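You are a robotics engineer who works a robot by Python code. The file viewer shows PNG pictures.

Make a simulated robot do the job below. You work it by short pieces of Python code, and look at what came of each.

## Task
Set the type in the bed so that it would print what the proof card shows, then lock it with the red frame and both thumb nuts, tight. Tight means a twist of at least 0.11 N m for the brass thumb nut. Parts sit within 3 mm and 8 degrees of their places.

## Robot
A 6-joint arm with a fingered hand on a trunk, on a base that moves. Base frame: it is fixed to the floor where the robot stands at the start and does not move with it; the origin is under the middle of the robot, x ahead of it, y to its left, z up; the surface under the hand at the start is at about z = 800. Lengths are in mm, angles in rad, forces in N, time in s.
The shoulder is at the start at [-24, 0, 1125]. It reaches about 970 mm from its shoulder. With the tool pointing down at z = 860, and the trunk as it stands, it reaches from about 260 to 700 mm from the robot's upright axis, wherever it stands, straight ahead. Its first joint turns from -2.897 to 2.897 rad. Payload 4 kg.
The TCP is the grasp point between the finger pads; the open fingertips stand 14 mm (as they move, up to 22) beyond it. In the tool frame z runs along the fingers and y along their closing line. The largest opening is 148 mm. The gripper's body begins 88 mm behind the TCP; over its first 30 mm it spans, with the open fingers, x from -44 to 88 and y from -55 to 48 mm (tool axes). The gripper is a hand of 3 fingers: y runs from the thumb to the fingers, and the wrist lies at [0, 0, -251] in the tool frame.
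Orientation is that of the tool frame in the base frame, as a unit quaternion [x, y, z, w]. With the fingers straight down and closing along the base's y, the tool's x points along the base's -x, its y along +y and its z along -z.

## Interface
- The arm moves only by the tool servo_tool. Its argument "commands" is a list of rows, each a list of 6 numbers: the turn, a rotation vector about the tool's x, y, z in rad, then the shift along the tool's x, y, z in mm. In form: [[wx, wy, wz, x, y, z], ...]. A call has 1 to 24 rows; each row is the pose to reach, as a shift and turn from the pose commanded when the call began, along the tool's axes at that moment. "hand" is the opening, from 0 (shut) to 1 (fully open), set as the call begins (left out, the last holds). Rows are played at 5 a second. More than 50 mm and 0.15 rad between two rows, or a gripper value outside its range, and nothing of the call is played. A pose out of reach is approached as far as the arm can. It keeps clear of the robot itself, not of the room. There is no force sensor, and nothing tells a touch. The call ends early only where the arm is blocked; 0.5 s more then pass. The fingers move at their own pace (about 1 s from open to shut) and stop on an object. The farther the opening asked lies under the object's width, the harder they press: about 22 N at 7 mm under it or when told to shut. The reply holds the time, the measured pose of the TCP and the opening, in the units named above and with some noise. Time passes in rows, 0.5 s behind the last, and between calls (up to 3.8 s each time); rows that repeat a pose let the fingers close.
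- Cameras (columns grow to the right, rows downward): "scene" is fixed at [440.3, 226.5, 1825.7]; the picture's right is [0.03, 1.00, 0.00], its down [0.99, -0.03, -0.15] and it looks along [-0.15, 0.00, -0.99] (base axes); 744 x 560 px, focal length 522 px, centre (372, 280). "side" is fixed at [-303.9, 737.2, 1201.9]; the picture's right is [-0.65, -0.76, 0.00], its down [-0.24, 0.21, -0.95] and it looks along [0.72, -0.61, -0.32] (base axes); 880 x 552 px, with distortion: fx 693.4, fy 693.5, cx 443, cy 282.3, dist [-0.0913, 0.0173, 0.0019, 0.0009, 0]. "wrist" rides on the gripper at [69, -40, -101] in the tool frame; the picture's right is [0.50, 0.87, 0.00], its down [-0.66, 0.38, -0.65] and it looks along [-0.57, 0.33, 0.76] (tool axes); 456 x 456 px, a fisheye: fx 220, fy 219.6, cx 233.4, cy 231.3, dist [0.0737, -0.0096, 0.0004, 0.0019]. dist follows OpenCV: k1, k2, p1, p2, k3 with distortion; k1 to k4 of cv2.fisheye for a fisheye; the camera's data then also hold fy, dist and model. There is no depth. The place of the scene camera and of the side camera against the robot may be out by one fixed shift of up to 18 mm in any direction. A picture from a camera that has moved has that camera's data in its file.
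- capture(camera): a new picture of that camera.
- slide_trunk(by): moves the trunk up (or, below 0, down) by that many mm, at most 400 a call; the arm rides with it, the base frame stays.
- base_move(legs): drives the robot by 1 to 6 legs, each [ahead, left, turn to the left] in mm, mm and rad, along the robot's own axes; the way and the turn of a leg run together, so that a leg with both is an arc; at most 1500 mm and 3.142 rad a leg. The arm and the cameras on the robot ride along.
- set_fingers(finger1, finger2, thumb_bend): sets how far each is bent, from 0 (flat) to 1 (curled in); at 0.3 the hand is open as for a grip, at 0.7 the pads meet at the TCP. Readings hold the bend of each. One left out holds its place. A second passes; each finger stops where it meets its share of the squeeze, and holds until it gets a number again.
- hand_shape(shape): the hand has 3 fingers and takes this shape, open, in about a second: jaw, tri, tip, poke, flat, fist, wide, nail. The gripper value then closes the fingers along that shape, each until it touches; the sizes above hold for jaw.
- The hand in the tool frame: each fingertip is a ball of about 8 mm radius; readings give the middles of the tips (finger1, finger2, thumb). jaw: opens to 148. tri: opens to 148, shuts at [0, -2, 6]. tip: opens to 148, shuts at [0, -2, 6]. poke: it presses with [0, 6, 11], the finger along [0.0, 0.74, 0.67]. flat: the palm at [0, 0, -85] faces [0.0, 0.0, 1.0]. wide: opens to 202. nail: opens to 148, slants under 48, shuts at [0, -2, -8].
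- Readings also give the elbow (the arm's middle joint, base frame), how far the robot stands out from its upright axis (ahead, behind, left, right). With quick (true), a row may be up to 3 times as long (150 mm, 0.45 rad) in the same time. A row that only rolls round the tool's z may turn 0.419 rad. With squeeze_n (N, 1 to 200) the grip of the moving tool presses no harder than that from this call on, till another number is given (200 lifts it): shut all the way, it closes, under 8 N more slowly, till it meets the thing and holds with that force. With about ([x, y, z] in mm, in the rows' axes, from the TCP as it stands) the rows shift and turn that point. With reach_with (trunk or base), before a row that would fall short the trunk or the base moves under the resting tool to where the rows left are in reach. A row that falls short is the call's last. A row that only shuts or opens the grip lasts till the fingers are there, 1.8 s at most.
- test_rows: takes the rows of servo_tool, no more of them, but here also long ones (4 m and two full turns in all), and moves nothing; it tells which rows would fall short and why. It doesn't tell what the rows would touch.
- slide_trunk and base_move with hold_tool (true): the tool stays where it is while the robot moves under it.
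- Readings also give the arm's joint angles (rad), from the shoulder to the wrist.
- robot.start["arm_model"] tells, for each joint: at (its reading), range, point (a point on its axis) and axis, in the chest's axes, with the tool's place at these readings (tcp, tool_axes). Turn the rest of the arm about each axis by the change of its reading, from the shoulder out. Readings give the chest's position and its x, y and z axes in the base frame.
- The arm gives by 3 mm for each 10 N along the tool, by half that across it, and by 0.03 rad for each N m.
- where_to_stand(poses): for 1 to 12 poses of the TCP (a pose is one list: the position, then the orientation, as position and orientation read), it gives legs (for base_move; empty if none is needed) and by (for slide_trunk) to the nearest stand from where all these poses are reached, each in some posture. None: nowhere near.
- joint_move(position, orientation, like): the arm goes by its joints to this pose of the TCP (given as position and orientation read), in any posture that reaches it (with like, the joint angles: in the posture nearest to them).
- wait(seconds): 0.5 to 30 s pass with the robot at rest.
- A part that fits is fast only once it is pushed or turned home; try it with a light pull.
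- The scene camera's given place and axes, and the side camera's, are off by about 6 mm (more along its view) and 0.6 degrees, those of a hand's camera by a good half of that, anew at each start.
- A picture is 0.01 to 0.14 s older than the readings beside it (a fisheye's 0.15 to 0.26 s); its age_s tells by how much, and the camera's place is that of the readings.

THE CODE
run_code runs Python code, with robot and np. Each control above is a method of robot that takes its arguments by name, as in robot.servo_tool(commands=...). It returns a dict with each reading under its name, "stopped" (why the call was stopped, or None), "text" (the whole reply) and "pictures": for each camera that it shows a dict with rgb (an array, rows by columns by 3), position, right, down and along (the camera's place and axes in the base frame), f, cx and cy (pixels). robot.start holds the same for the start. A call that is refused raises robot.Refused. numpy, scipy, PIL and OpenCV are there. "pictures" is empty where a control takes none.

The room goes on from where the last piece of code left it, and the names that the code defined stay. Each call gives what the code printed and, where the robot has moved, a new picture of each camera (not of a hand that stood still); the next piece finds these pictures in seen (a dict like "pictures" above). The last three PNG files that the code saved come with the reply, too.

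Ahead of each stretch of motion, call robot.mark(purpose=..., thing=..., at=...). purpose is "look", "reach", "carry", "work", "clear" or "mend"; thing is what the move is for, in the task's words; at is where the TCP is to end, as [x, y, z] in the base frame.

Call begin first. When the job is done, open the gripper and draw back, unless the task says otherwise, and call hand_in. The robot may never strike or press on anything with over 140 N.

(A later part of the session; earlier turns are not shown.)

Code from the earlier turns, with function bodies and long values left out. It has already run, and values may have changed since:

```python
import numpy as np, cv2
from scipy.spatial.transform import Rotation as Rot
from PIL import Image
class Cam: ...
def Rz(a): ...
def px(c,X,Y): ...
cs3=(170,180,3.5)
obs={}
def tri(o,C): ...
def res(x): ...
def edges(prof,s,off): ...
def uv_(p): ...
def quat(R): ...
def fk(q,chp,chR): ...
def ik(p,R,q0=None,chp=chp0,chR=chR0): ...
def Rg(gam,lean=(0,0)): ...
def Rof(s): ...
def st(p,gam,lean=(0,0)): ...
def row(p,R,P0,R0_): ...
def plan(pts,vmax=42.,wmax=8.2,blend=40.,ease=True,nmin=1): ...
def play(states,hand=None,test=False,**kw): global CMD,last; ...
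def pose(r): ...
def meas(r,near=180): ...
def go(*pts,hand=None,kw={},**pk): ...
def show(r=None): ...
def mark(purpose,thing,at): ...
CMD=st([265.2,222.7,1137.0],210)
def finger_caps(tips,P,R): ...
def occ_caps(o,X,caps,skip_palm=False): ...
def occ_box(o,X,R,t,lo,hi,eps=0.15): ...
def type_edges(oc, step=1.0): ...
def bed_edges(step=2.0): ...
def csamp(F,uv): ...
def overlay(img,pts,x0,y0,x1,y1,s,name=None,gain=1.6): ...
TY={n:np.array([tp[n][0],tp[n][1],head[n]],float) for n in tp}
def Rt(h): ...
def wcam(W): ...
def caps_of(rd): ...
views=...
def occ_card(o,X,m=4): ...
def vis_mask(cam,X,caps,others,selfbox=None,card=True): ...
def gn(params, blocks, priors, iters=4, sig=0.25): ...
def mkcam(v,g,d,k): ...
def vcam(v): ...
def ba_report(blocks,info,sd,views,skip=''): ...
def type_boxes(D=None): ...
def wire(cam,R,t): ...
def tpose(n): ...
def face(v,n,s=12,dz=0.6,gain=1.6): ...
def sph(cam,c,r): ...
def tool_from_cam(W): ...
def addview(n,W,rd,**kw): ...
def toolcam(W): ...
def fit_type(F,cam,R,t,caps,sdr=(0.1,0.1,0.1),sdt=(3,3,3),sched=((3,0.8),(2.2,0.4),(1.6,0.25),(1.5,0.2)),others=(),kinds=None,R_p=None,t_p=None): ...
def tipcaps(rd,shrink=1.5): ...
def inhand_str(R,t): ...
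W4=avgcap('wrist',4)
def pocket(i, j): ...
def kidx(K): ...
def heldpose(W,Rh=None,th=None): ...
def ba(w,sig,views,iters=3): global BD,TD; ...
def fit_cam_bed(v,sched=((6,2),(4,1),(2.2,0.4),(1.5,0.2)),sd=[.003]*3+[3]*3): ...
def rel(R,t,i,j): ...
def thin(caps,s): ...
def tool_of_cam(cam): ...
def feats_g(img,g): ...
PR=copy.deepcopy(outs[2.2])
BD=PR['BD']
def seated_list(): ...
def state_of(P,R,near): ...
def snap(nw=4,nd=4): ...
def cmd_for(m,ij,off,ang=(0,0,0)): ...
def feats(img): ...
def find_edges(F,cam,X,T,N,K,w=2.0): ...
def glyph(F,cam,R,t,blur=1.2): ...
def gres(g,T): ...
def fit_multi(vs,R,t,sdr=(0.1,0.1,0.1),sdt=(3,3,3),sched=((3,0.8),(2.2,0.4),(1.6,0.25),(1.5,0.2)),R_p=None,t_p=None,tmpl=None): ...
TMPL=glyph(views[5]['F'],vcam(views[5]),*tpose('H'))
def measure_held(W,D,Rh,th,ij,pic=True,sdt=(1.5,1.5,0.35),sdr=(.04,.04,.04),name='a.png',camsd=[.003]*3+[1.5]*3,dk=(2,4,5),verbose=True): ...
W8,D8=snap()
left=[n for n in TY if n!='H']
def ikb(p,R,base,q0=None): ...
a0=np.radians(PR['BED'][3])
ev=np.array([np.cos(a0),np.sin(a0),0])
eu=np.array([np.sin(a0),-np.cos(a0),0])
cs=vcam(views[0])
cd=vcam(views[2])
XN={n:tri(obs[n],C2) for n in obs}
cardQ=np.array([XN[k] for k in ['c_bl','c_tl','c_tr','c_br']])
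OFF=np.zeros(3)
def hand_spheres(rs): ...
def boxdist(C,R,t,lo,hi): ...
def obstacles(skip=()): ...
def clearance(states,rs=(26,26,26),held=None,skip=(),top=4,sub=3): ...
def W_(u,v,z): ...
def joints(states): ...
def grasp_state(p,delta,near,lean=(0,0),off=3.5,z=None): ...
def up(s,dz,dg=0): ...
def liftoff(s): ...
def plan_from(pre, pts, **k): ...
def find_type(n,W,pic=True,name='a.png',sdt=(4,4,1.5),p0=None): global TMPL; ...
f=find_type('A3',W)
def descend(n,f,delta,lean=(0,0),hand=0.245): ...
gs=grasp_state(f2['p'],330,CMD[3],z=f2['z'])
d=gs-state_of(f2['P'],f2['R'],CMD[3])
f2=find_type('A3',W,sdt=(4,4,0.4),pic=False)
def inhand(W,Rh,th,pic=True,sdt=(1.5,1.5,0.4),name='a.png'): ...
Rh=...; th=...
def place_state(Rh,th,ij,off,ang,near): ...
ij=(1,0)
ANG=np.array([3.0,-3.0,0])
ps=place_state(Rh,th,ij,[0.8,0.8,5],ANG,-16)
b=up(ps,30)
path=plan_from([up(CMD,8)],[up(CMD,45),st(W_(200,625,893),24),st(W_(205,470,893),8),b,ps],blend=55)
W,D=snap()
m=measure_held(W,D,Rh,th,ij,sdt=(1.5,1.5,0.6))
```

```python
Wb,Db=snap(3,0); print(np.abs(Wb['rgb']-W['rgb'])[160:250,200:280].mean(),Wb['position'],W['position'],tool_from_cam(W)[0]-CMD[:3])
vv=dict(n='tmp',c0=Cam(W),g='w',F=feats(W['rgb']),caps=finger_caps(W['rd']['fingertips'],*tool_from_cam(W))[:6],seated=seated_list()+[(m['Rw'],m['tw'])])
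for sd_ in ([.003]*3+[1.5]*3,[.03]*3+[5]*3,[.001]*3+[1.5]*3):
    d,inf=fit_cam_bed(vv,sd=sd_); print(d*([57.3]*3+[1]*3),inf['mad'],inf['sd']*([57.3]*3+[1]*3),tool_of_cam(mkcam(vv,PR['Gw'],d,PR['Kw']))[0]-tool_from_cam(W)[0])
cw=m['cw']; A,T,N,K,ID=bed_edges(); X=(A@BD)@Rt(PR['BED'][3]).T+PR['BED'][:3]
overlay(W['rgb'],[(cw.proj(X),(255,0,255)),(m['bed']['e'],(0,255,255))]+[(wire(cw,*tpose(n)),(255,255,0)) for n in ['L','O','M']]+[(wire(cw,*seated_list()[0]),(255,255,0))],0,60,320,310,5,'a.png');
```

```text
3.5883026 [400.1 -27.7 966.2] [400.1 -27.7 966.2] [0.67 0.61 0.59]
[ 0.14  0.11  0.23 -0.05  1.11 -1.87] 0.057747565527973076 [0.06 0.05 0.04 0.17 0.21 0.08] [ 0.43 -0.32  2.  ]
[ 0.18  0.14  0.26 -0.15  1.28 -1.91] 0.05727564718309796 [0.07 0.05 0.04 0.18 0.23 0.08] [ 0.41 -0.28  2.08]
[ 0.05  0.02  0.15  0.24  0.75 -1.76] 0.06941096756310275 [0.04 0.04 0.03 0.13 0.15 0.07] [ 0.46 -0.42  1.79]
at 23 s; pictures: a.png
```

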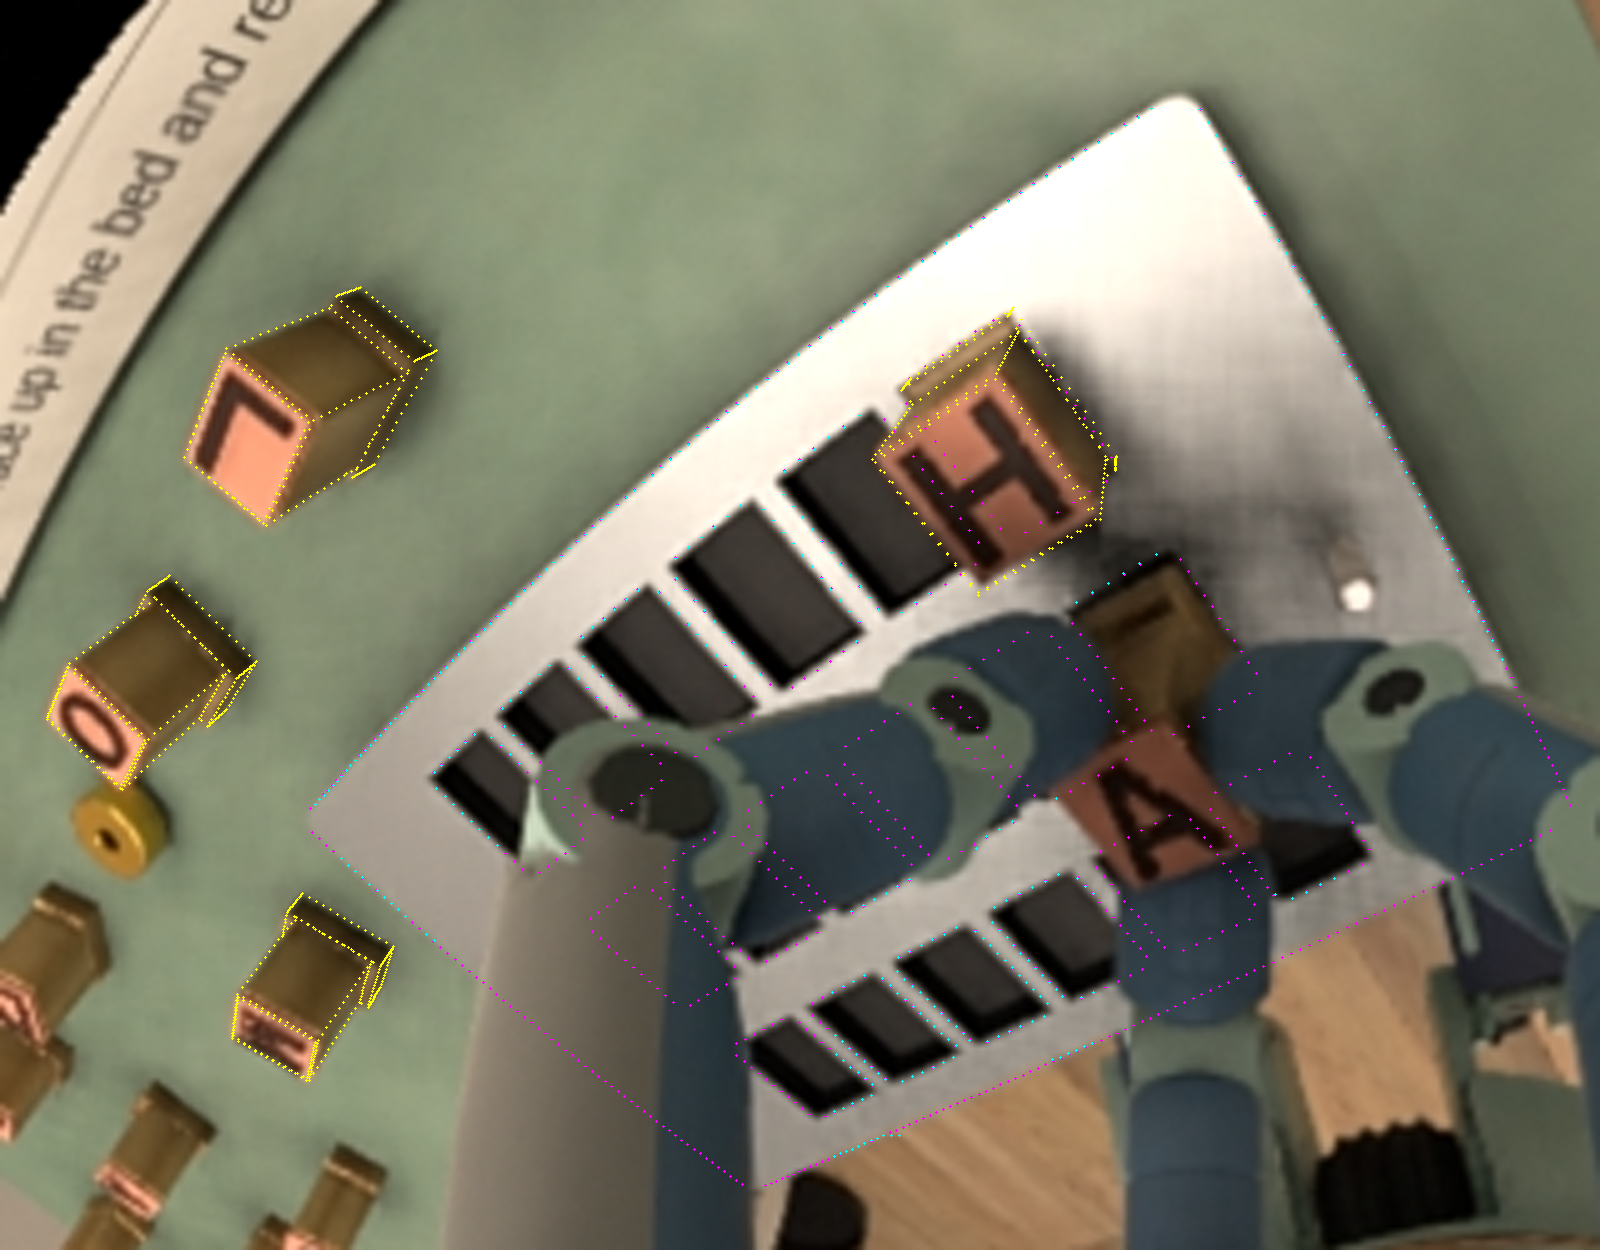

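```python
W2_,D2_=snap(4,4); print(np.abs(W2_['rgb']-Wb['rgb'])[160:250,200:280].mean(),np.abs(W2_['rgb']-W['rgb'])[160:250,200:280].mean(),np.abs(D2_['rgb']-D['rgb'])[260:320,530:590].mean(),W2_['position'])
m=measure_held(Wb,D,m['Rh'],m['th'],ij,sdt=(1.5,1.5,1.0),pic=False)
m=measure_held(W2_,D2_,m['Rh'],m['th'],ij,sdt=(1.5,1.5,1.0))
```

```text
2.962438 0.7158565 0.42789352 [400.1 -27.7 966.2]
bedfit n 400 mad 0.06  vis-FK [ 0.43 -0.32  2.  ] | rel [1.25 1.86 9.4 ] ang [ 1.82 -7.32  0.64] sd [0.2  0.19 0.44]
    grip pt [-3.93 -1.46  5.53] foot [-2.29 -0.39 32.96] tilt(x,y) [-3.41 -2.21] yaw -62.04 [{0: (20, -0.36, 0.44), 1: (32, -0.09, 0.4), 7: (37, 0.01, 0.06), 'g': 0.17}, {4: (9, -0.12, 0.12), 5: (6, 0.06, 0.1)}]
bedfit n 399 mad 0.06  vis-FK [ 0.43 -0.32  1.99] | rel [1.33 1.93 9.66] ang [ 1.64 -7.25  0.67] sd [0.19 0.18 0.44]
    grip pt [-3.75 -1.54  5.26] foot [-2.18 -0.42 32.7 ] tilt(x,y) [-3.28 -2.34] yaw -62.07 [{0: (20, -0.31, 0.4), 1: (33, 0.03, 0.45), 7: (38, -0.02, 0.1), 'g': 0.17}, {4: (9, -0.11, 0.11), 5: (6, 0.02, 0.1)}]
at 23 s; pictures: a.png
```

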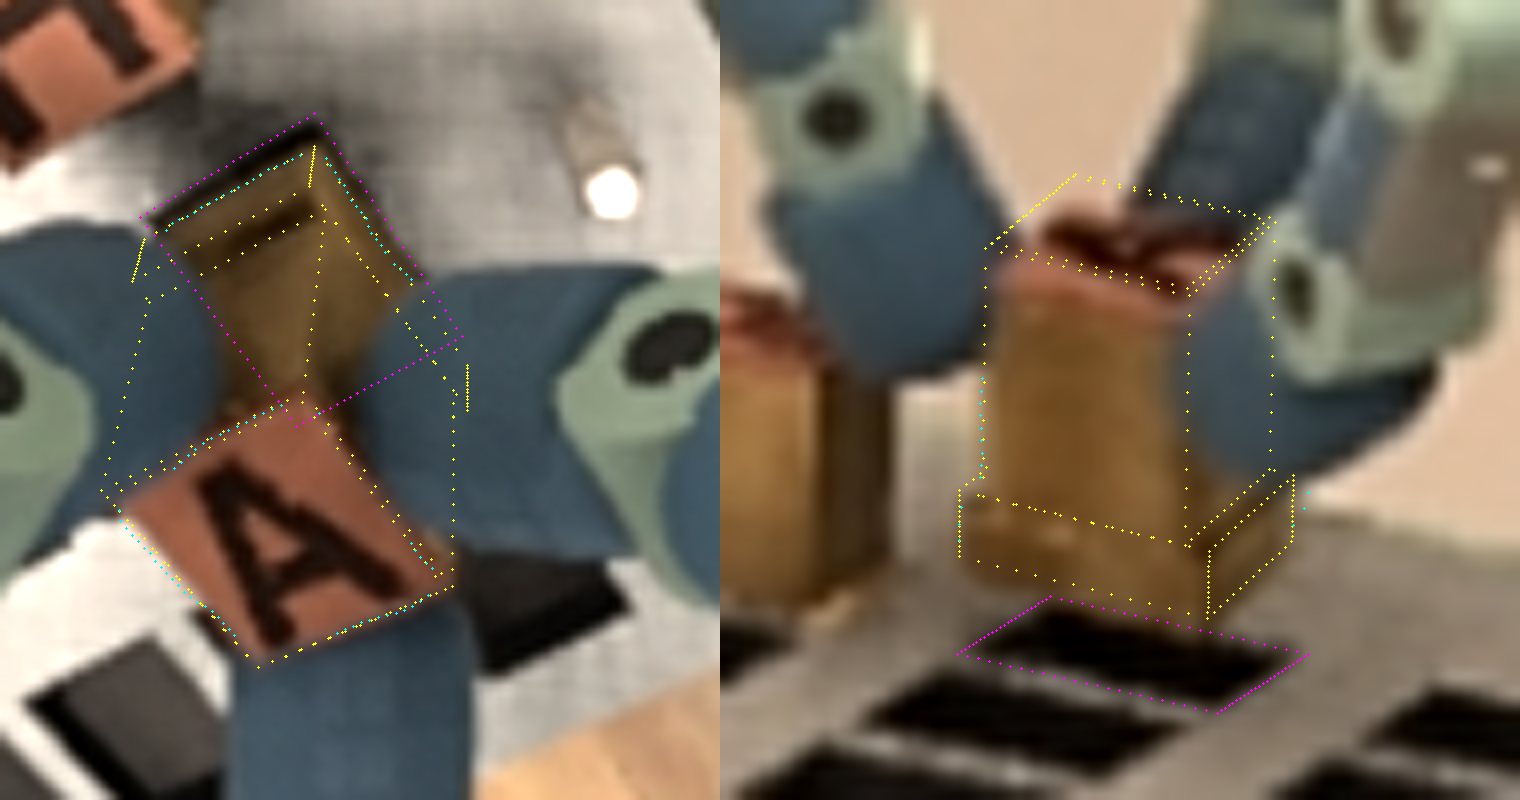

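```python
last=robot.wait(seconds=0.5); show()
W,D=snap(); m=measure_held(W,D,m['Rh'],np.array([-2.6,-0.3,34.3]),ij,sdt=(1.5,1.5,1.0))
```

```text
t 23.3 cmd [329.46  -8.13 860.32 -17.46  -2.49  -3.2 ] meas-cmd [-0.06 -0.77  0.88 -0.08 -0.04  0.31] gap 19.4 tips [[9.0, 4.3, 3.4], [-15.1, 9.3, 4.7], [-0.2, -19.0, 5.7]] q [-0.002, 0.372, 0.0, 2.374, -0.201, 0.216, 2.599] chest [-54.5, 0.3, 1129.8]
bedfit n 385 mad 0.06  vis-FK [ 0.24 -0.12 -1.35] | rel [1.22 1.63 6.13] ang [ 1.85 -7.65  0.77] sd [0.24 0.19 0.45]
    grip pt [-4.09 -1.35  5.78] foot [-2.28 -0.21 33.2 ] tilt(x,y) [-3.77 -2.38] yaw -62.11 [{0: (20, -0.44, 0.51), 1: (34, -0.05, 0.41), 7: (30, -0.01, 0.16), 'g': 0.16}, {4: (9, 0.04, 0.18), 5: (6, 0.16, 0.21)}]
at 23 s; pictures: scene, wrist, side, a.png
```

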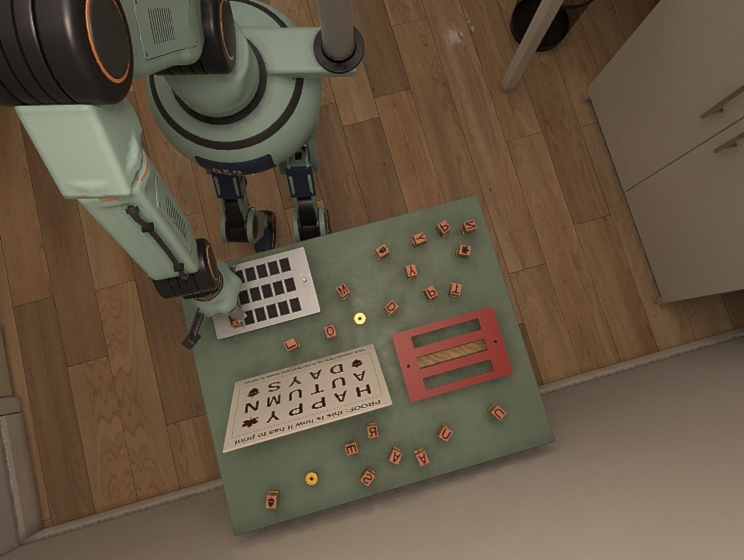

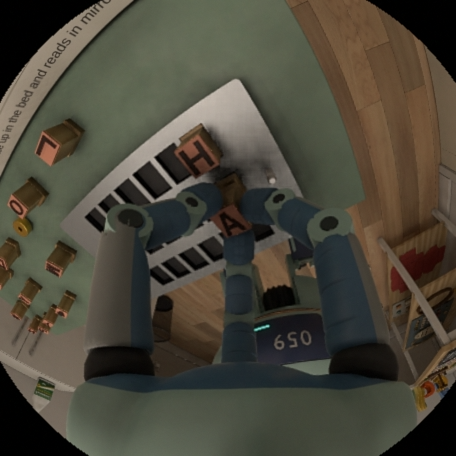

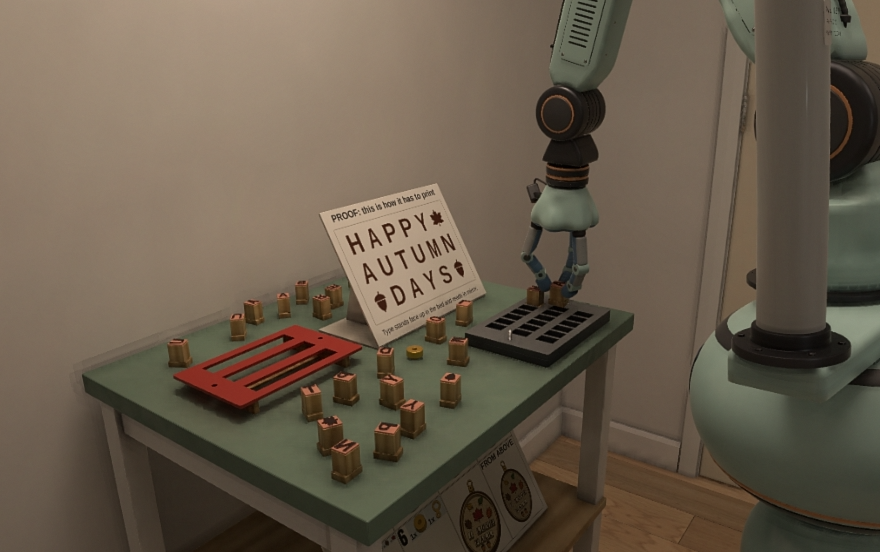

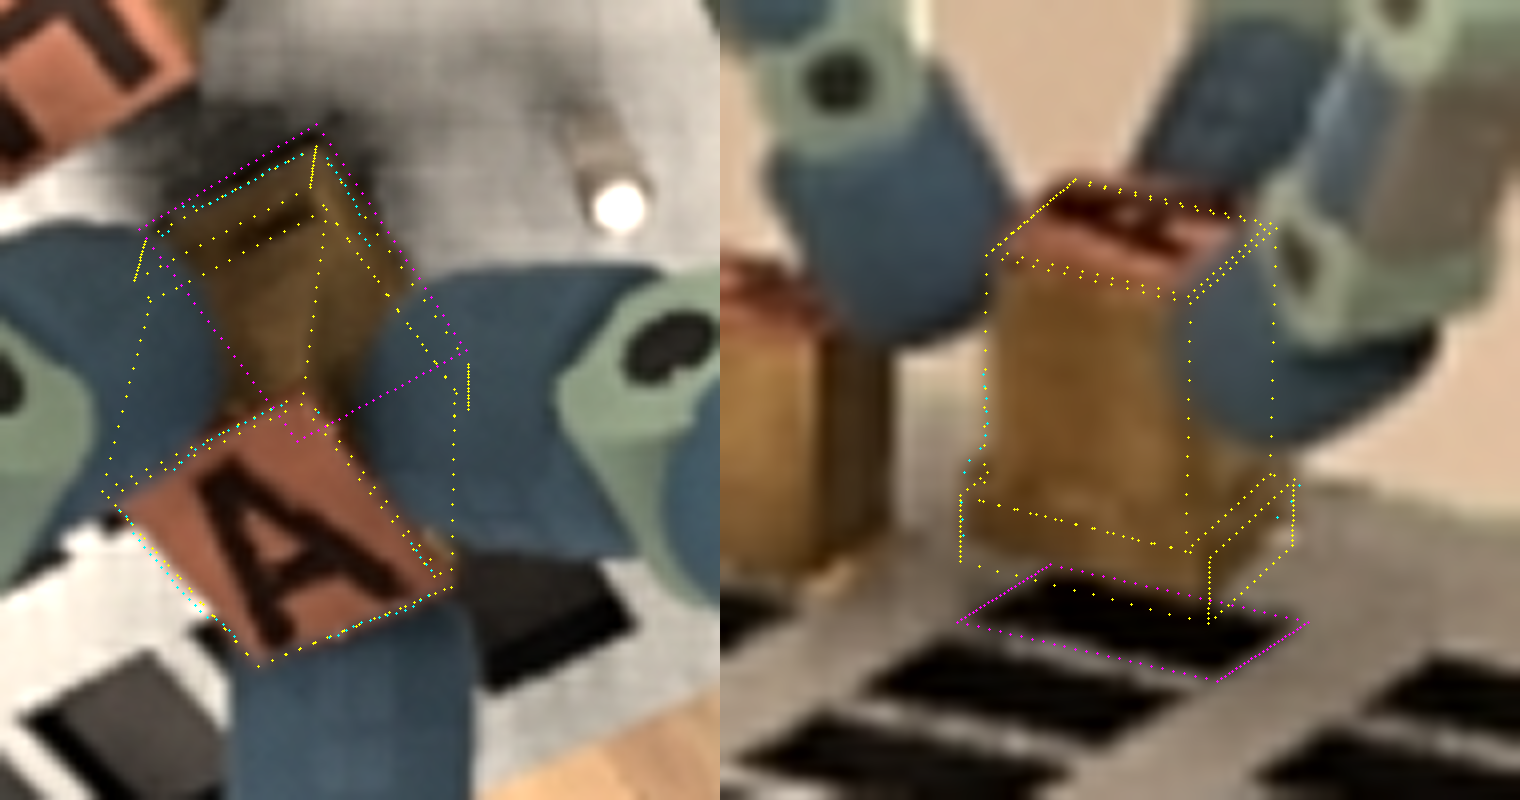

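```python
for v in views:
    if v['n'] in('w1','w2','w3','w5','w6'): v['sd']=[.01]*3+[3]*3
allT=list(TY)
def addsettled(n,W,present,seated):
    v=addview(n,W,W['rd'],present=list(present),seated=list(seated),sd=[.0015]*3+[.35]*3); PR['v'+n]=fit_cam_bed(v)[0]; return v
P,R=tool_from_cam(W4); addsettled('w4',W4,[n for n in allT if n!='H'],[tpose('H')])
addsettled('w8',W8,[n for n in allT if n!='H'],seated_list())
addsettled('w9',W,left,seated_list()+[(m['Rw'],m['tw'])])
for w,sig in [(1.8,0.3),(1.5,0.2),(1.5,0.2)]:
    blocks,info,sd=ba(w,sig,views)
ba_report(blocks,info,sd,views,('t_','vs','vd'))
```

```text
TD [ 8.77 10.34  8.76 12.78  6.95 31.5   8.48  9.95 32.92] [0.04 0.04 0.04 0.05 1.   1.   0.03 0.03 0.1 ]
BD [ 9.38 13.45 22.58 39.96 99.97 65.03] [0.03 0.03 0.03 0.06 0.15 0.1 ]
ZT [800.52] [1.32]
BED [315.79  48.59 820.94  14.07] [0.23 0.22 1.32 0.12]
Kw [-0.31  0.23 -0.08] [0.25 0.23 0.06]
Gs [-0.18  0.82 -0.47 14.71  2.91 13.36] [0.12 0.09 0.12 1.53 2.08 1.82]
Gd [ 0.08 -0.47  0.22 -7.13 15.78  0.37] [0.02 0.11 0.04 1.83 1.27 1.33]
Gw [-0.15 -0.29  0.06 -2.29  0.31  0.12] [0.07 0.1  0.1  0.35 0.87 1.05]
vw0 [-0.03  0.08  0.04  0.14  0.05  0.08] [0.06 0.05 0.05 0.27 0.29 0.27]
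vw1 [-0.16 -0.08  0.06 -0.52 -0.43  0.25] [0.08 0.06 0.05 0.37 0.46 0.27]
vw2 [-0.08  0.09 -0.23 -1.14  1.08 -1.02] [0.06 0.05 0.05 0.32 0.29 0.23]
vw3 [-0.03  0.03  0.15 -0.17  0.23 -0.18] [0.05 0.05 0.05 0.31 0.29 0.24]
EBs [ 0.28  0.33  0.    0.    0.   -0.1  -0.    0.  ] [0.04 0.05 0.5  0.5  0.5  0.02 0.03 0.5 ]
EBd [ 0.34  0.21 -0.06  0.    0.09 -0.12 -0.11  0.  ] [0.06 0.07 0.07 0.5  0.04 0.02 0.04 0.5 ]
EBw [ 0.41  0.32 -0.01  0.    0.06 -0.04 -0.14  0.  ] [0.04 0.05 0.05 0.5  0.04 0.02 0.04 0.5 ]
vw5 [-0.23 -0.23 -0.23  0.46  0.05 -0.95] [0.07 0.06 0.05 0.28 0.27 0.24]
vw6 [-0.01 -0.35 -0.15  1.25  0.27 -1.74] [0.07 0.06 0.05 0.28 0.27 0.25]
vw4 [-0.06  0.05 -0.05 -0.02 -0.14  0.26] [0.05 0.05 0.05 0.3  0.27 0.23]
vw8 [ 0.03 -0.09 -0.07 -0.36  0.52 -0.23] [0.05 0.05 0.05 0.26 0.24 0.24]
vw9 [ 0.06 -0.04  0.09  0.15 -0.47 -0.1 ] [0.05 0.05 0.05 0.28 0.25 0.23]
s0 {0: (-0.01, 0.11), 1: (0.01, 0.13), 10: (-0.0, 0.05), 11: (0.01, 0.04)}
s1 {0: (-0.0, 0.11), 1: (0.01, 0.13), 10: (0.0, 0.05), 11: (-0.01, 0.05)}
d0 {0: (-0.01, 0.18), 1: (0.09, 0.36), 2: (-0.01, 0.11), 4: (-0.0, 0.1), 5: (-0.02, 0.11), 10: (0.0, 0.14), 11: (0.0, 0.04)}
w0 {0: (0.03, 0.17), 1: (-0.12, 0.22), 2: (-0.04, 0.35), 4: (0.43, 0.73), 5: (0.47, 0.47), 10: (-0.02, 0.07), 11: (-0.01, 0.07)}
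w1 {0: (-0.04, 0.19), 1: (0.04, 0.25), 2: (0.0, 0.18), 4: (0.09, 0.4), 5: (0.06, 0.17), 10: (-0.03, 0.05), 11: (0.03, 0.05)}
w2 {0: (0.03, 0.17), 1: (0.08, 0.26), 2: (-0.0, 0.1), 4: (0.0, 0.13), 5: (-0.04, 0.12), 10: (-0.0, 0.09), 11: (0.02, 0.04)}
w3 {0: (0.03, 0.13), 1: (0.03, 0.26), 2: (-0.0, 0.12), 4: (-0.04, 0.09), 5: (-0.04, 0.12), 10: (0.01, 0.1), 11: (0.0, 0.1)}
w5 {0: (0.09, 0.13), 1: (-0.05, 0.13), 2: (0.02, 0.21), 4: (-0.16, 0.16), 5: (-0.26, 0.26), 10: (0.01, 0.08), 11: (-0.01, 0.07)}
w6 {0: (-0.17, 0.18), 1: (0.0, 0.09), 2: (1.75, 1.75), 4: (0.29, 0.29), 5: (0.82, 0.96), 10: (0.03, 0.07), 11: (0.01, 0.07)}
w4 {0: (0.01, 0.09), 1: (0.04, 0.3), 2: (-0.02, 0.1), 4: (-0.05, 0.08), 5: (-0.08, 0.11), 10: (0.03, 0.11), 11: (0.03, 0.08)}
w8 {0: (-0.15, 0.16), 1: (-0.03, 0.1), 2: (1.28, 1.28), 4: (0.09, 0.14), 5: (0.59, 0.66), 10: (0.02, 0.08), 11: (0.0, 0.07)}
w9 {0: (0.06, 0.16), 1: (0.08, 0.23), 2: (-0.03, 0.09), 4: (0.01, 0.15), 5: (-0.03, 0.12), 10: (-0.05, 0.08), 11: (-0.03, 0.05)}
at 23 s; pictures: none, as the robot has not moved
```

```python
def refresh():
    global a0,ev,eu,cs,cd,XN,cardQ
    a0=np.radians(PR['BED'][3]); ev=np.array([np.cos(a0),np.sin(a0),0]); eu=np.array([np.sin(a0),-np.cos(a0),0]); cs=vcam(views[0]); cd=vcam(views[2])
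    C2={'s':cs,'d':cd,'w':vcam(views[3])}; XN={n:tri(obs[n],C2) for n in obs}; cardQ=np.array([XN[k] for k in ['c_bl','c_tl','c_tr','c_br']])
refresh()
for n in ['U1','U2','A1','A2','S','ac2']: print(n,uv_(PR['t_'+n]),PR['t_'+n][2])
print([uv_(cs.onz(px(cs3,*p),PR['ZT'][0])) for p in [(1347,912),(226,1244)]],[uv_(c) for c in cardQ])
def measure_held(W,D,Rh,th,ij,pic=True,sdt=(2,2,1.5),sdr=(.06,.06,.05),name='a.png',camsd=[.003]*3+[2]*3,dk=(0,2,4,5),verbose=True):
    rd=W['rd']; P,R=tool_from_cam(W); P=P+OFF; c0=Cam(W); c0.t=c0.t+OFF
    v=dict(n='tmp',c0=c0,g='w',F=feats(W['rgb']),caps=finger_caps(rd['fingertips'],P,R)[:6],seated=seated_list()+[(R@Rh,P+R@th)])
    d,inf=fit_cam_bed(v,sd=camsd); cw=mkcam(v,PR['Gw'],d,PR['Kw']); P2,R2=tool_of_cam(cw)
    caps=thin(finger_caps(rd['fingertips'],P2,R2)[:6],2.5); zb=PR['BED'][2]; B=Rt(PR['BED'][3]); pc=pocket(*ij)
    def rim(cam,mg,kk):
        def f(X,K):
            q=(cam.onz(cam.proj(X),zb)-PR['BED'][:3])@B; out=(np.abs(q[:,0])>3*BD[2])|(np.abs(q[:,1])>1.5*BD[3])
            q[:,0]=q[:,0]%BD[2]-BD[2]/2; q[:,1]=(q[:,1]+BD[3]/2)%BD[3]-BD[3]/2
            dd=np.where(out,5,np.maximum(np.abs(q[:,0])-BD[0],np.abs(q[:,1])-BD[1])); return np.where(K!=2,K,np.where(dd<-mg[0],7,np.where(dd>mg[1],2,kk)))
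        return f
    vs=[dict(F=v['F'],cam=cw,caps=caps,g='w',others=seated_list(),zmin=zb,mask=rim(cw,(0.7,1.5),6),kinds=[0,1,2])]
    if D is not None: vs.append(dict(F=feats(D['rgb']),cam=cd,caps=thin(caps,-1.5),g='d',kinds=list(dk),others=seated_list(),zmin=zb+1,ws=0.8,mask=rim(cd,(4,99),6)))
    Rp,tp_=R2@Rh,P2+R2@th
    Rw,tw,o,s=fit_multi(vs[:1],Rp,tp_,sdt=(3,3,0.7),sdr=(.08,.08,.05),tmpl=TMPL,sched=((4.5,1.2),(3,0.6),(2.2,0.4)))
    Rw,tw,o,s=fit_multi(vs,Rw,tw,sdt=sdt,sdr=sdr,tmpl=TMPL,R_p=Rw,t_p=tw,sched=((2.5,0.6),(2.0,0.4),(1.6,0.25),(1.5,0.2)))
    e,a=rel(Rw,tw,*ij)
    if verbose: print('bedfit n %d mad %.2f  vis-FK %s vis-cmd %s | rel %s ang %s sd %s'%(inf['n'],inf['mad'],P2-P,P2-OFF-CMD[:3],e,a,s[3:])); print('   ',inhand_str(R2.T@Rw,R2.T@(tw-P2)),[x['rep'] for x in o])
    if pic:
        k=np.linspace(-1,1,25)[:,None]; pk=np.concatenate([np.c_[k*BD[0],k*0+s_*BD[1],k*0] for s_ in(1,-1)]+[np.c_[k*0+s_*BD[0],k*BD[1],k*0] for s_ in(1,-1)])@B.T+pc
        i1=overlay(W['rgb'],[(wire(cw,Rw,tw),(255,255,0)),(o[0]['e'],(0,255,255)),(cw.proj(pk),(255,0,255))],195,155,285,255,6,gain=2.2)
        if D is not None:
            c=cd.proj(pc+[0,0,17]).astype(int); i2=overlay(D['rgb'],[(wire(cd,Rw,tw),(255,255,0)),(o[1]['e'],(0,255,255)),(cd.proj(pk),(255,0,255))],c[0]-25,c[1]-25,c[0]+25,c[1]+25,12,gain=2.2); i1=np.hstack([i1,i2])
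        Image.fromarray(i1).save(name)
    return dict(Rw=Rw,tw=tw,P=P2,R=R2,Rh=R2.T@Rw,th=R2.T@(tw-P2),e=e,a=a,cw=cw,cmd=CMD.copy(),sd=s,o=o,bed=inf,d=d)
def cmd_for(m,ij,off,ang=(0,0,0)):
    B=Rt(PR['BED'][3]); Rt_=B@Rot.from_rotvec(np.radians(ang)).as_matrix(); tt=pocket(*ij)+B@np.array(off,float)
    dR=Rt_@m['Rw'].T; c=m['cmd']; return state_of(tt+dR@(c[:3]+OFF-m['tw'])-OFF,dR@Rof(c),c[3])
m=measure_held(W,D,Rh,np.array([-2.3,0,33.]),ij)
```

```text
U1 [-338.1   651.29] 45.82849888247008
U2 [-233.57  661.1 ] 147.69605796300894
A1 [-180.82  691.1 ] 21.427150163598863
A2 [-134.44  675.22] -25.178119539296382
S [-75.91 697.  ] -37.74740780948385
ac2 [ 99.8  689.28] 176.44378629980096
[array([-431.87,  733.59]), array([185.36, 734.2 ])] [array([-149.84,  467.88]), array([-149.87,  568.02]), array([120.03, 569.05]), array([118.37, 467.03])]
bedfit n 366 mad 0.06  vis-FK [ 0.53 -0.19 -0.28] vis-cmd [1.27 0.29 0.62] | rel [1.41 1.75 6.67] ang [ 1.4  -7.47  1.  ] sd [0.2  0.15 0.31]
    grip pt [-3.83 -2.12  5.86] foot [-2.14 -0.83 33.27] tilt(x,y) [-3.54 -2.7 ] yaw -62.72 [{0: (15, -0.25, 0.27), 1: (32, -0.14, 0.38), 7: (30, -0.0, 0.15), 'g': 0.16}, {0: (10, 0.25, 0.25), 4: (9, 0.12, 0.25), 5: (6, 0.24, 0.25), 6: (25, 0.62, 0.73)}]
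at 23 s; pictures: a.png
```

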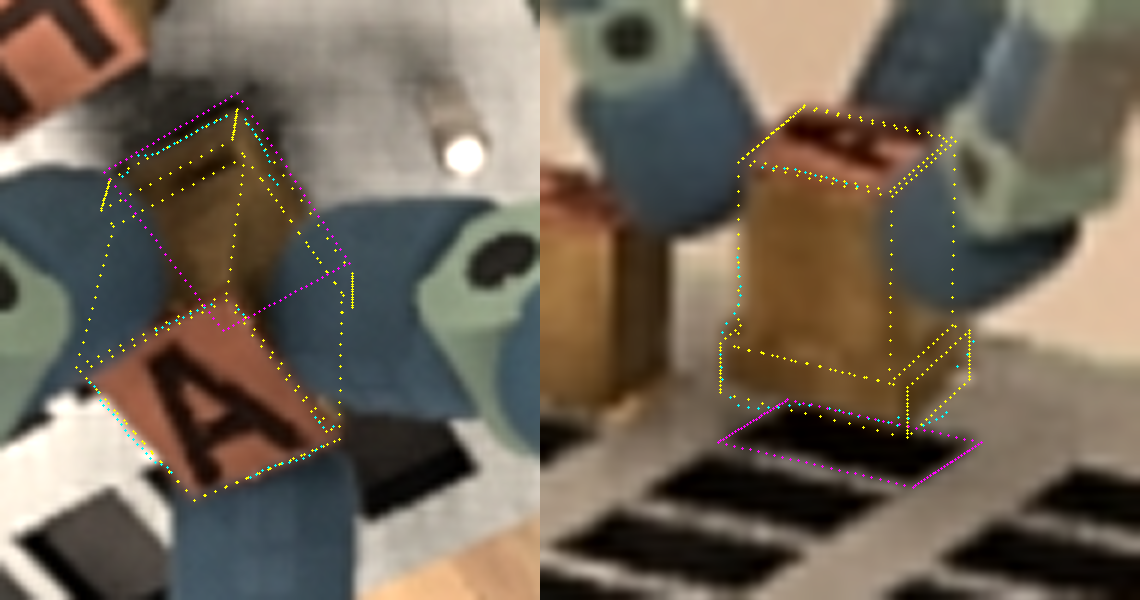

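```python
def insert_seq(m,ij,ANG,depth=4.2,endang=None,sw=1.0,z0=0.0):
    ANG=np.array(ANG,float); d=np.array([np.sign(ANG[1]),-np.sign(ANG[0]),0])   # towards the low corner
    E=ANG*[1,0.8,1] if endang is None else np.array(endang,float); Z=np.array([0,0,1.])
    seq=[(-d*1.0*sw+Z*(1.6+z0),ANG),(-d*1.0*sw+Z*(-0.2+z0),ANG),(Z*(-0.6+z0),ANG),(d*1.1*sw+Z*(-1.0+z0),ANG),(d*0.5*sw+Z*(-2.4+z0),(ANG+E)/2),(Z*(-depth+0.3)-d*0.1,E),(Z*-depth-d*0.1,E)]
    return [cmd_for(m,ij,o,a) for o,a in seq]
seq=insert_seq(m,ij,[3,-3,0]); print(clearance(seq,(10,17.7,19),top=3),joints(seq))
r=play(seq); show()
W,D=snap(); m2=measure_held(W,D,m['Rh'],m['th'],ij)
```

```text
[('(0, 0)', (0.8, 6.0, 41)), ('stud1', (4.0, 6.0, 2)), ('bed', (13.5, 6.0, 19))] j4 2.38..2.39 j5 0.28..0.36 j6 0.17..0.18 j7 1.99..2.08 err 0.0
t 25.0 cmd [327.31 -10.27 849.2  -18.46   2.79  -3.54] meas-cmd [-0.91 -0.83  3.2  -0.11  0.07  0.12] gap 20.6 tips [[10.1, 5.2, 4.9], [-14.4, 8.9, 4.8], [-0.2, -19.0, 5.7]] q [0.07, 0.396, 0.0, 2.386, 0.361, 0.183, 1.995] chest [-54.6, 0.2, 1129.8]
bedfit n 384 mad 0.06  vis-FK [-0.37  1.29  0.73] vis-cmd [0.38 1.51 2.95] | rel [-2.19 -1.11 -0.94] ang [ 1.02 -0.41  0.55] sd [0.76 0.44 0.5 ]
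    grip pt [-3.58 -2.37  4.85] foot [-3.22 -0.6  32.29] tilt(x,y) [-0.75 -3.7 ] yaw -63.15 [{0: (30, 0.16, 0.22), 1: (34, 0.06, 0.29), 'g': 0.15}, {0: (7, 0.02, 0.07), 4: (10, -0.01, 0.23), 5: (4, -0.01, 0.04)}]
at 25 s; pictures: scene, wrist, side, a.png
```

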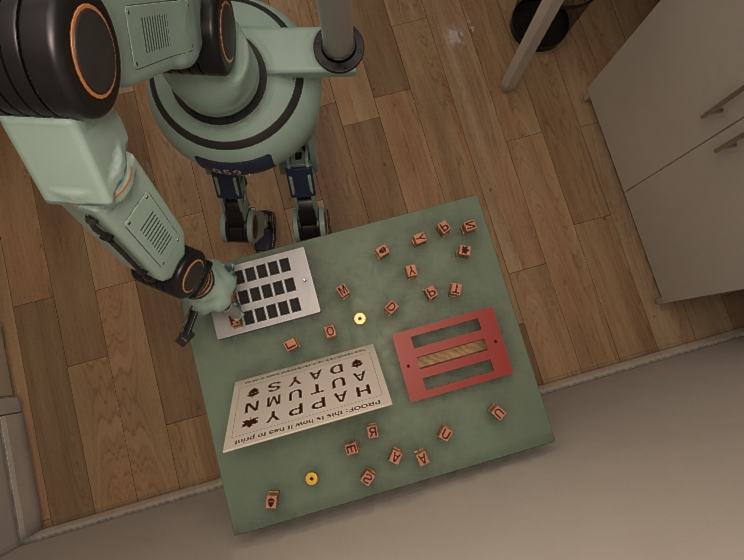

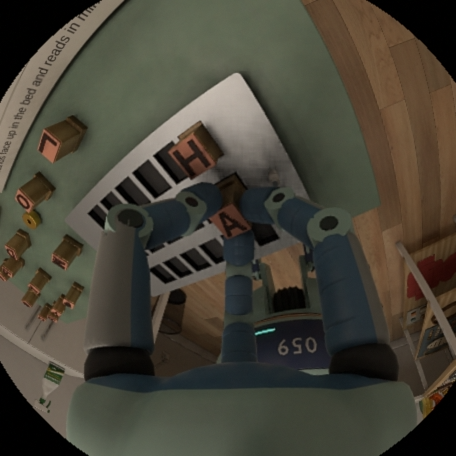

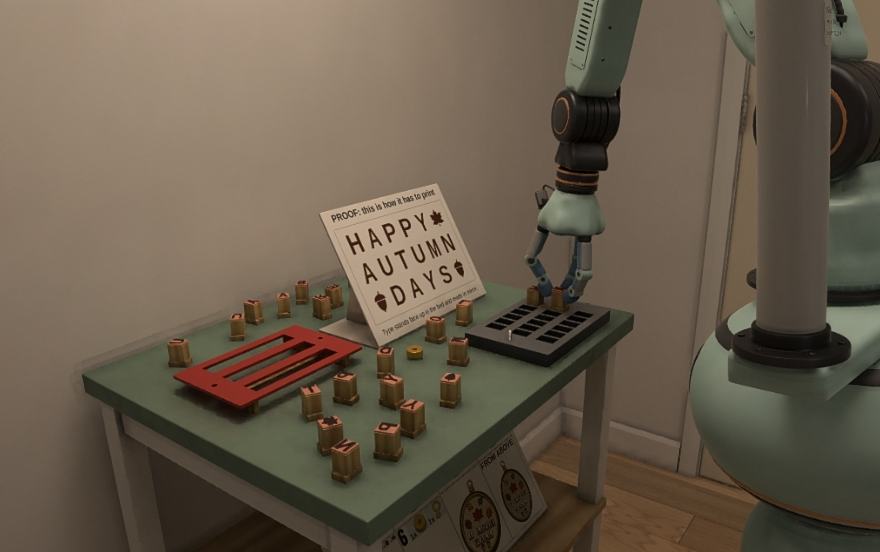

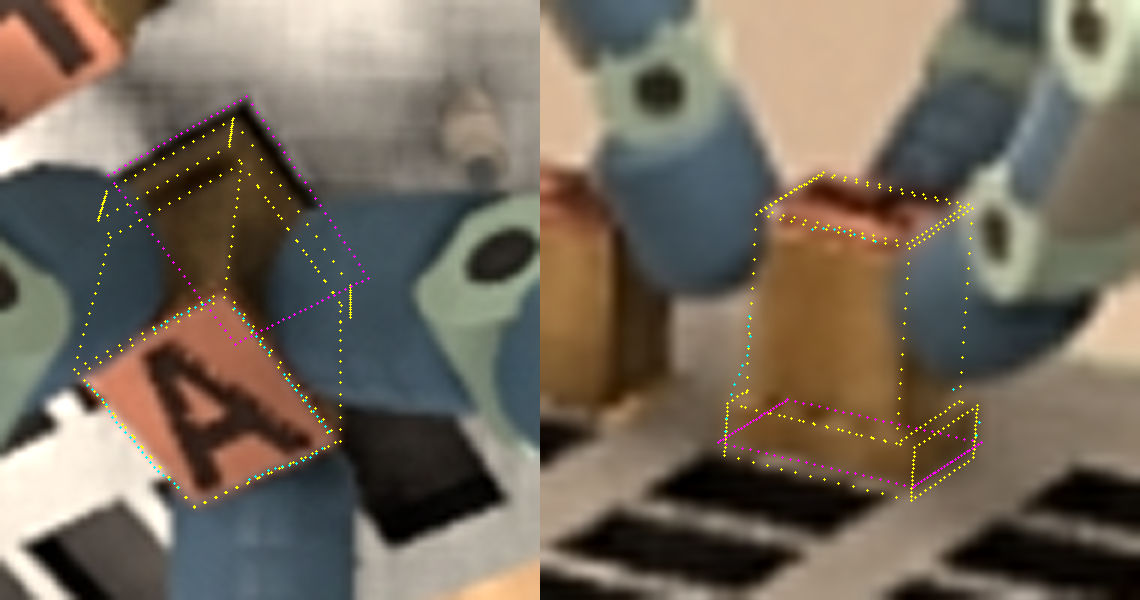

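```python
mark('mend','type A',CMD)
B=Rt(PR['BED'][3])
def shift(s,d): return np.array(s)+np.r_[B@np.array(d,float),0,0,0]
c=CMD.copy()
r=play([shift(c,[0,0,4.5]),shift(c,[4.5,3.4,6.5]),shift(c,[3.3,2.5,6.2]),shift(c,[3.1,2.3,6.1])]); show()
W,D=snap(); m=measure_held(W,D,m2['Rh'],m2['th'],ij)
```

```text
t 25.8 cmd [330.3  -12.71 855.3  -18.46   2.79  -3.54] meas-cmd [-1.3  -1.79  0.5  -0.    0.07  0.12] gap 20.3 tips [[9.1, 5.6, 5.1], [-15.6, 9.1, 5.9], [0.0, -19.0, 5.2]] q [0.077, 0.387, 0.0, 2.374, 0.325, 0.204, 2.025] chest [-54.5, 0.4, 1129.8]
bedfit n 384 mad 0.06  vis-FK [0.97 0.13 0.76] vis-cmd [1.29 1.39 0.91] | rel [2.83 3.27 3.25] ang [ 3.81 -3.12 -1.99] sd [0.19 0.19 0.16]
    grip pt [-3.4  -2.19  4.81] foot [-1.21 -1.01 32.2 ] tilt(x,y) [-4.56 -2.47] yaw -60.80 [{0: (25, -0.05, 0.2), 1: (38, 0.26, 0.48), 2: (2, 0.33, 0.33), 6: (38, -0.25, 0.36), 'g': 0.18}, {0: (9, -0.74, 0.74), 4: (9, -0.08, 0.1), 5: (6, 0.08, 0.17), 6: (14, -0.14, 0.18), 7: (15, 0.08, 0.08)}]
at 26 s; pictures: scene, wrist, side, a.png
```

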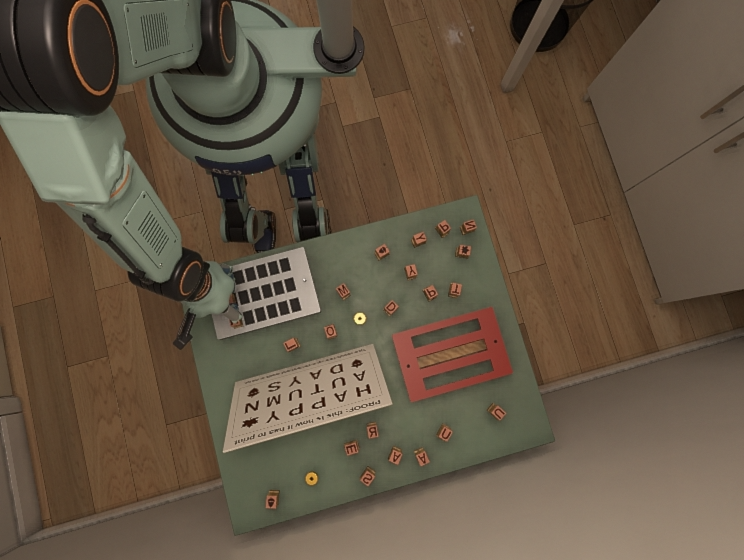

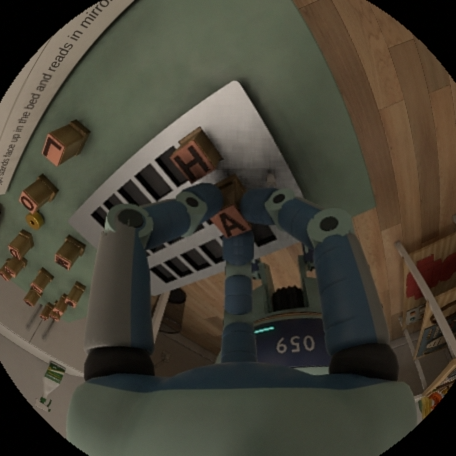

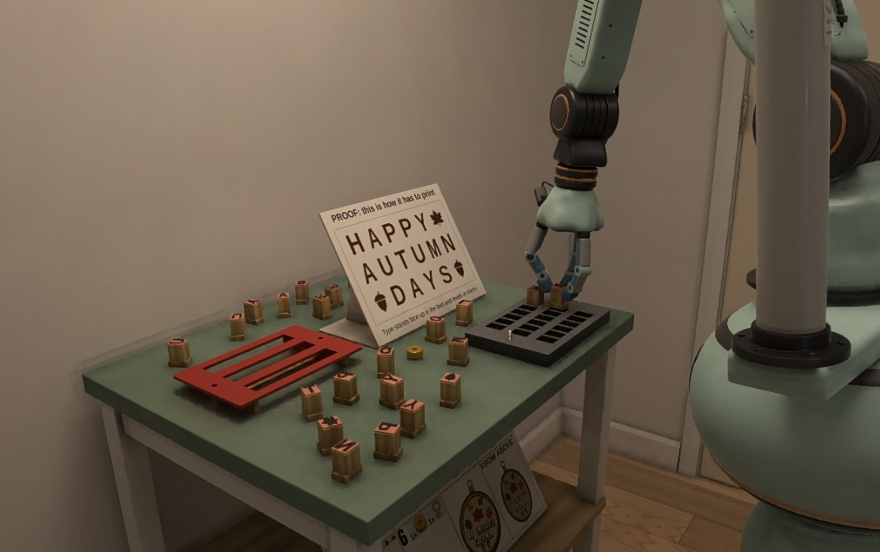

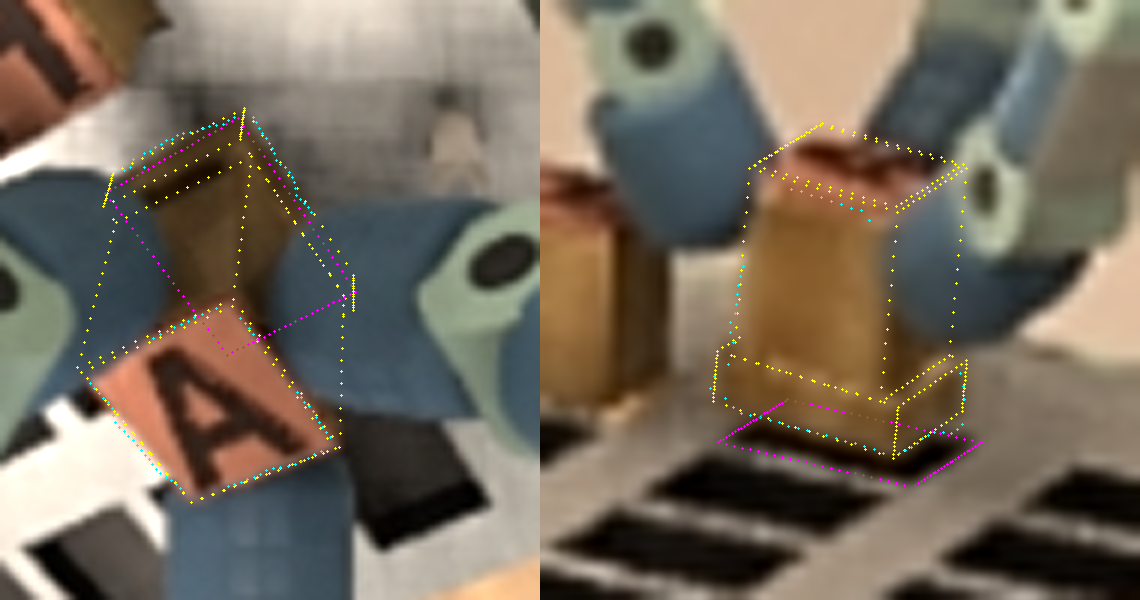

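```python
def insert_seq(m,ij,ANG=None,depth=4.2,start=2.0,over=1.2,z0=0.0,yaw=0.0,endk=1.0):
    ANG=np.r_[m['a'][:2],yaw] if ANG is None else np.array(ANG,float); d=np.array([np.sign(ANG[1]),-np.sign(ANG[0]),0])   # towards the low corner
    E=ANG*endk; Z=np.array([0,0,1.])
    seq=[(-d*start+Z*(0.6+z0),ANG),(-d*start*0.8+Z*(-0.4+z0),ANG),(-d*0.3+Z*(-0.7+z0),ANG),(d*over+Z*(-1.1+z0),ANG),(d*over*0.5+Z*(-2.5+z0),(ANG+E)/2),(Z*(-depth+0.3),E),(Z*-depth,E)]
    return [cmd_for(m,ij,o,a) for o,a in seq]
seq=insert_seq(m,ij,yaw=-0.4); print(clearance(seq,(10,17.7,19),top=3),joints(seq))
mark('carry','type A',seq[-1])
r=play(seq); show()
W,D=snap(); m2=measure_held(W,D,m['Rh'],m['th'],ij)
```

```text
[('(0, 0)', (0.8, 6.0, 42)), ('stud1', (2.7, 6.0, 2)), ('bed', (12.2, 6.0, 19))] j4 2.38..2.39 j5 0.34..0.37 j6 0.17..0.19 j7 1.95..1.98 err 0.0
t 27.3 cmd [326.58 -10.82 847.86 -16.87   2.82  -3.43] meas-cmd [-0.48  0.82  0.44 -0.21  0.12  0.15] gap 20.5 tips [[9.1, 5.6, 5.1], [-14.6, 9.0, 5.3], [0.0, -19.0, 5.2]] q [0.07, 0.405, 0.0, 2.384, 0.379, 0.176, 1.951] chest [-54.2, 0.2, 1129.8]
bedfit n 382 mad 0.06  vis-FK [0.   0.76 1.01] vis-cmd [0.69 2.14 1.58] | rel [-1.4  -0.46 -4.82] ang [ 5.26 -3.65 -0.88] sd [0.71 0.44 0.44]
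    grip pt [-4.52 -1.82  6.16] foot [-1.79 -1.06 33.51] tilt(x,y) [-5.69 -1.57] yaw -60.53 [{0: (31, 0.1, 0.21), 1: (29, 0.01, 0.25), 'g': 0.16}, {0: (11, 0.01, 0.12), 4: (11, 0.01, 0.09), 5: (1, 0.32, 0.32)}]
at 27 s; pictures: scene, wrist, side, a.png
```

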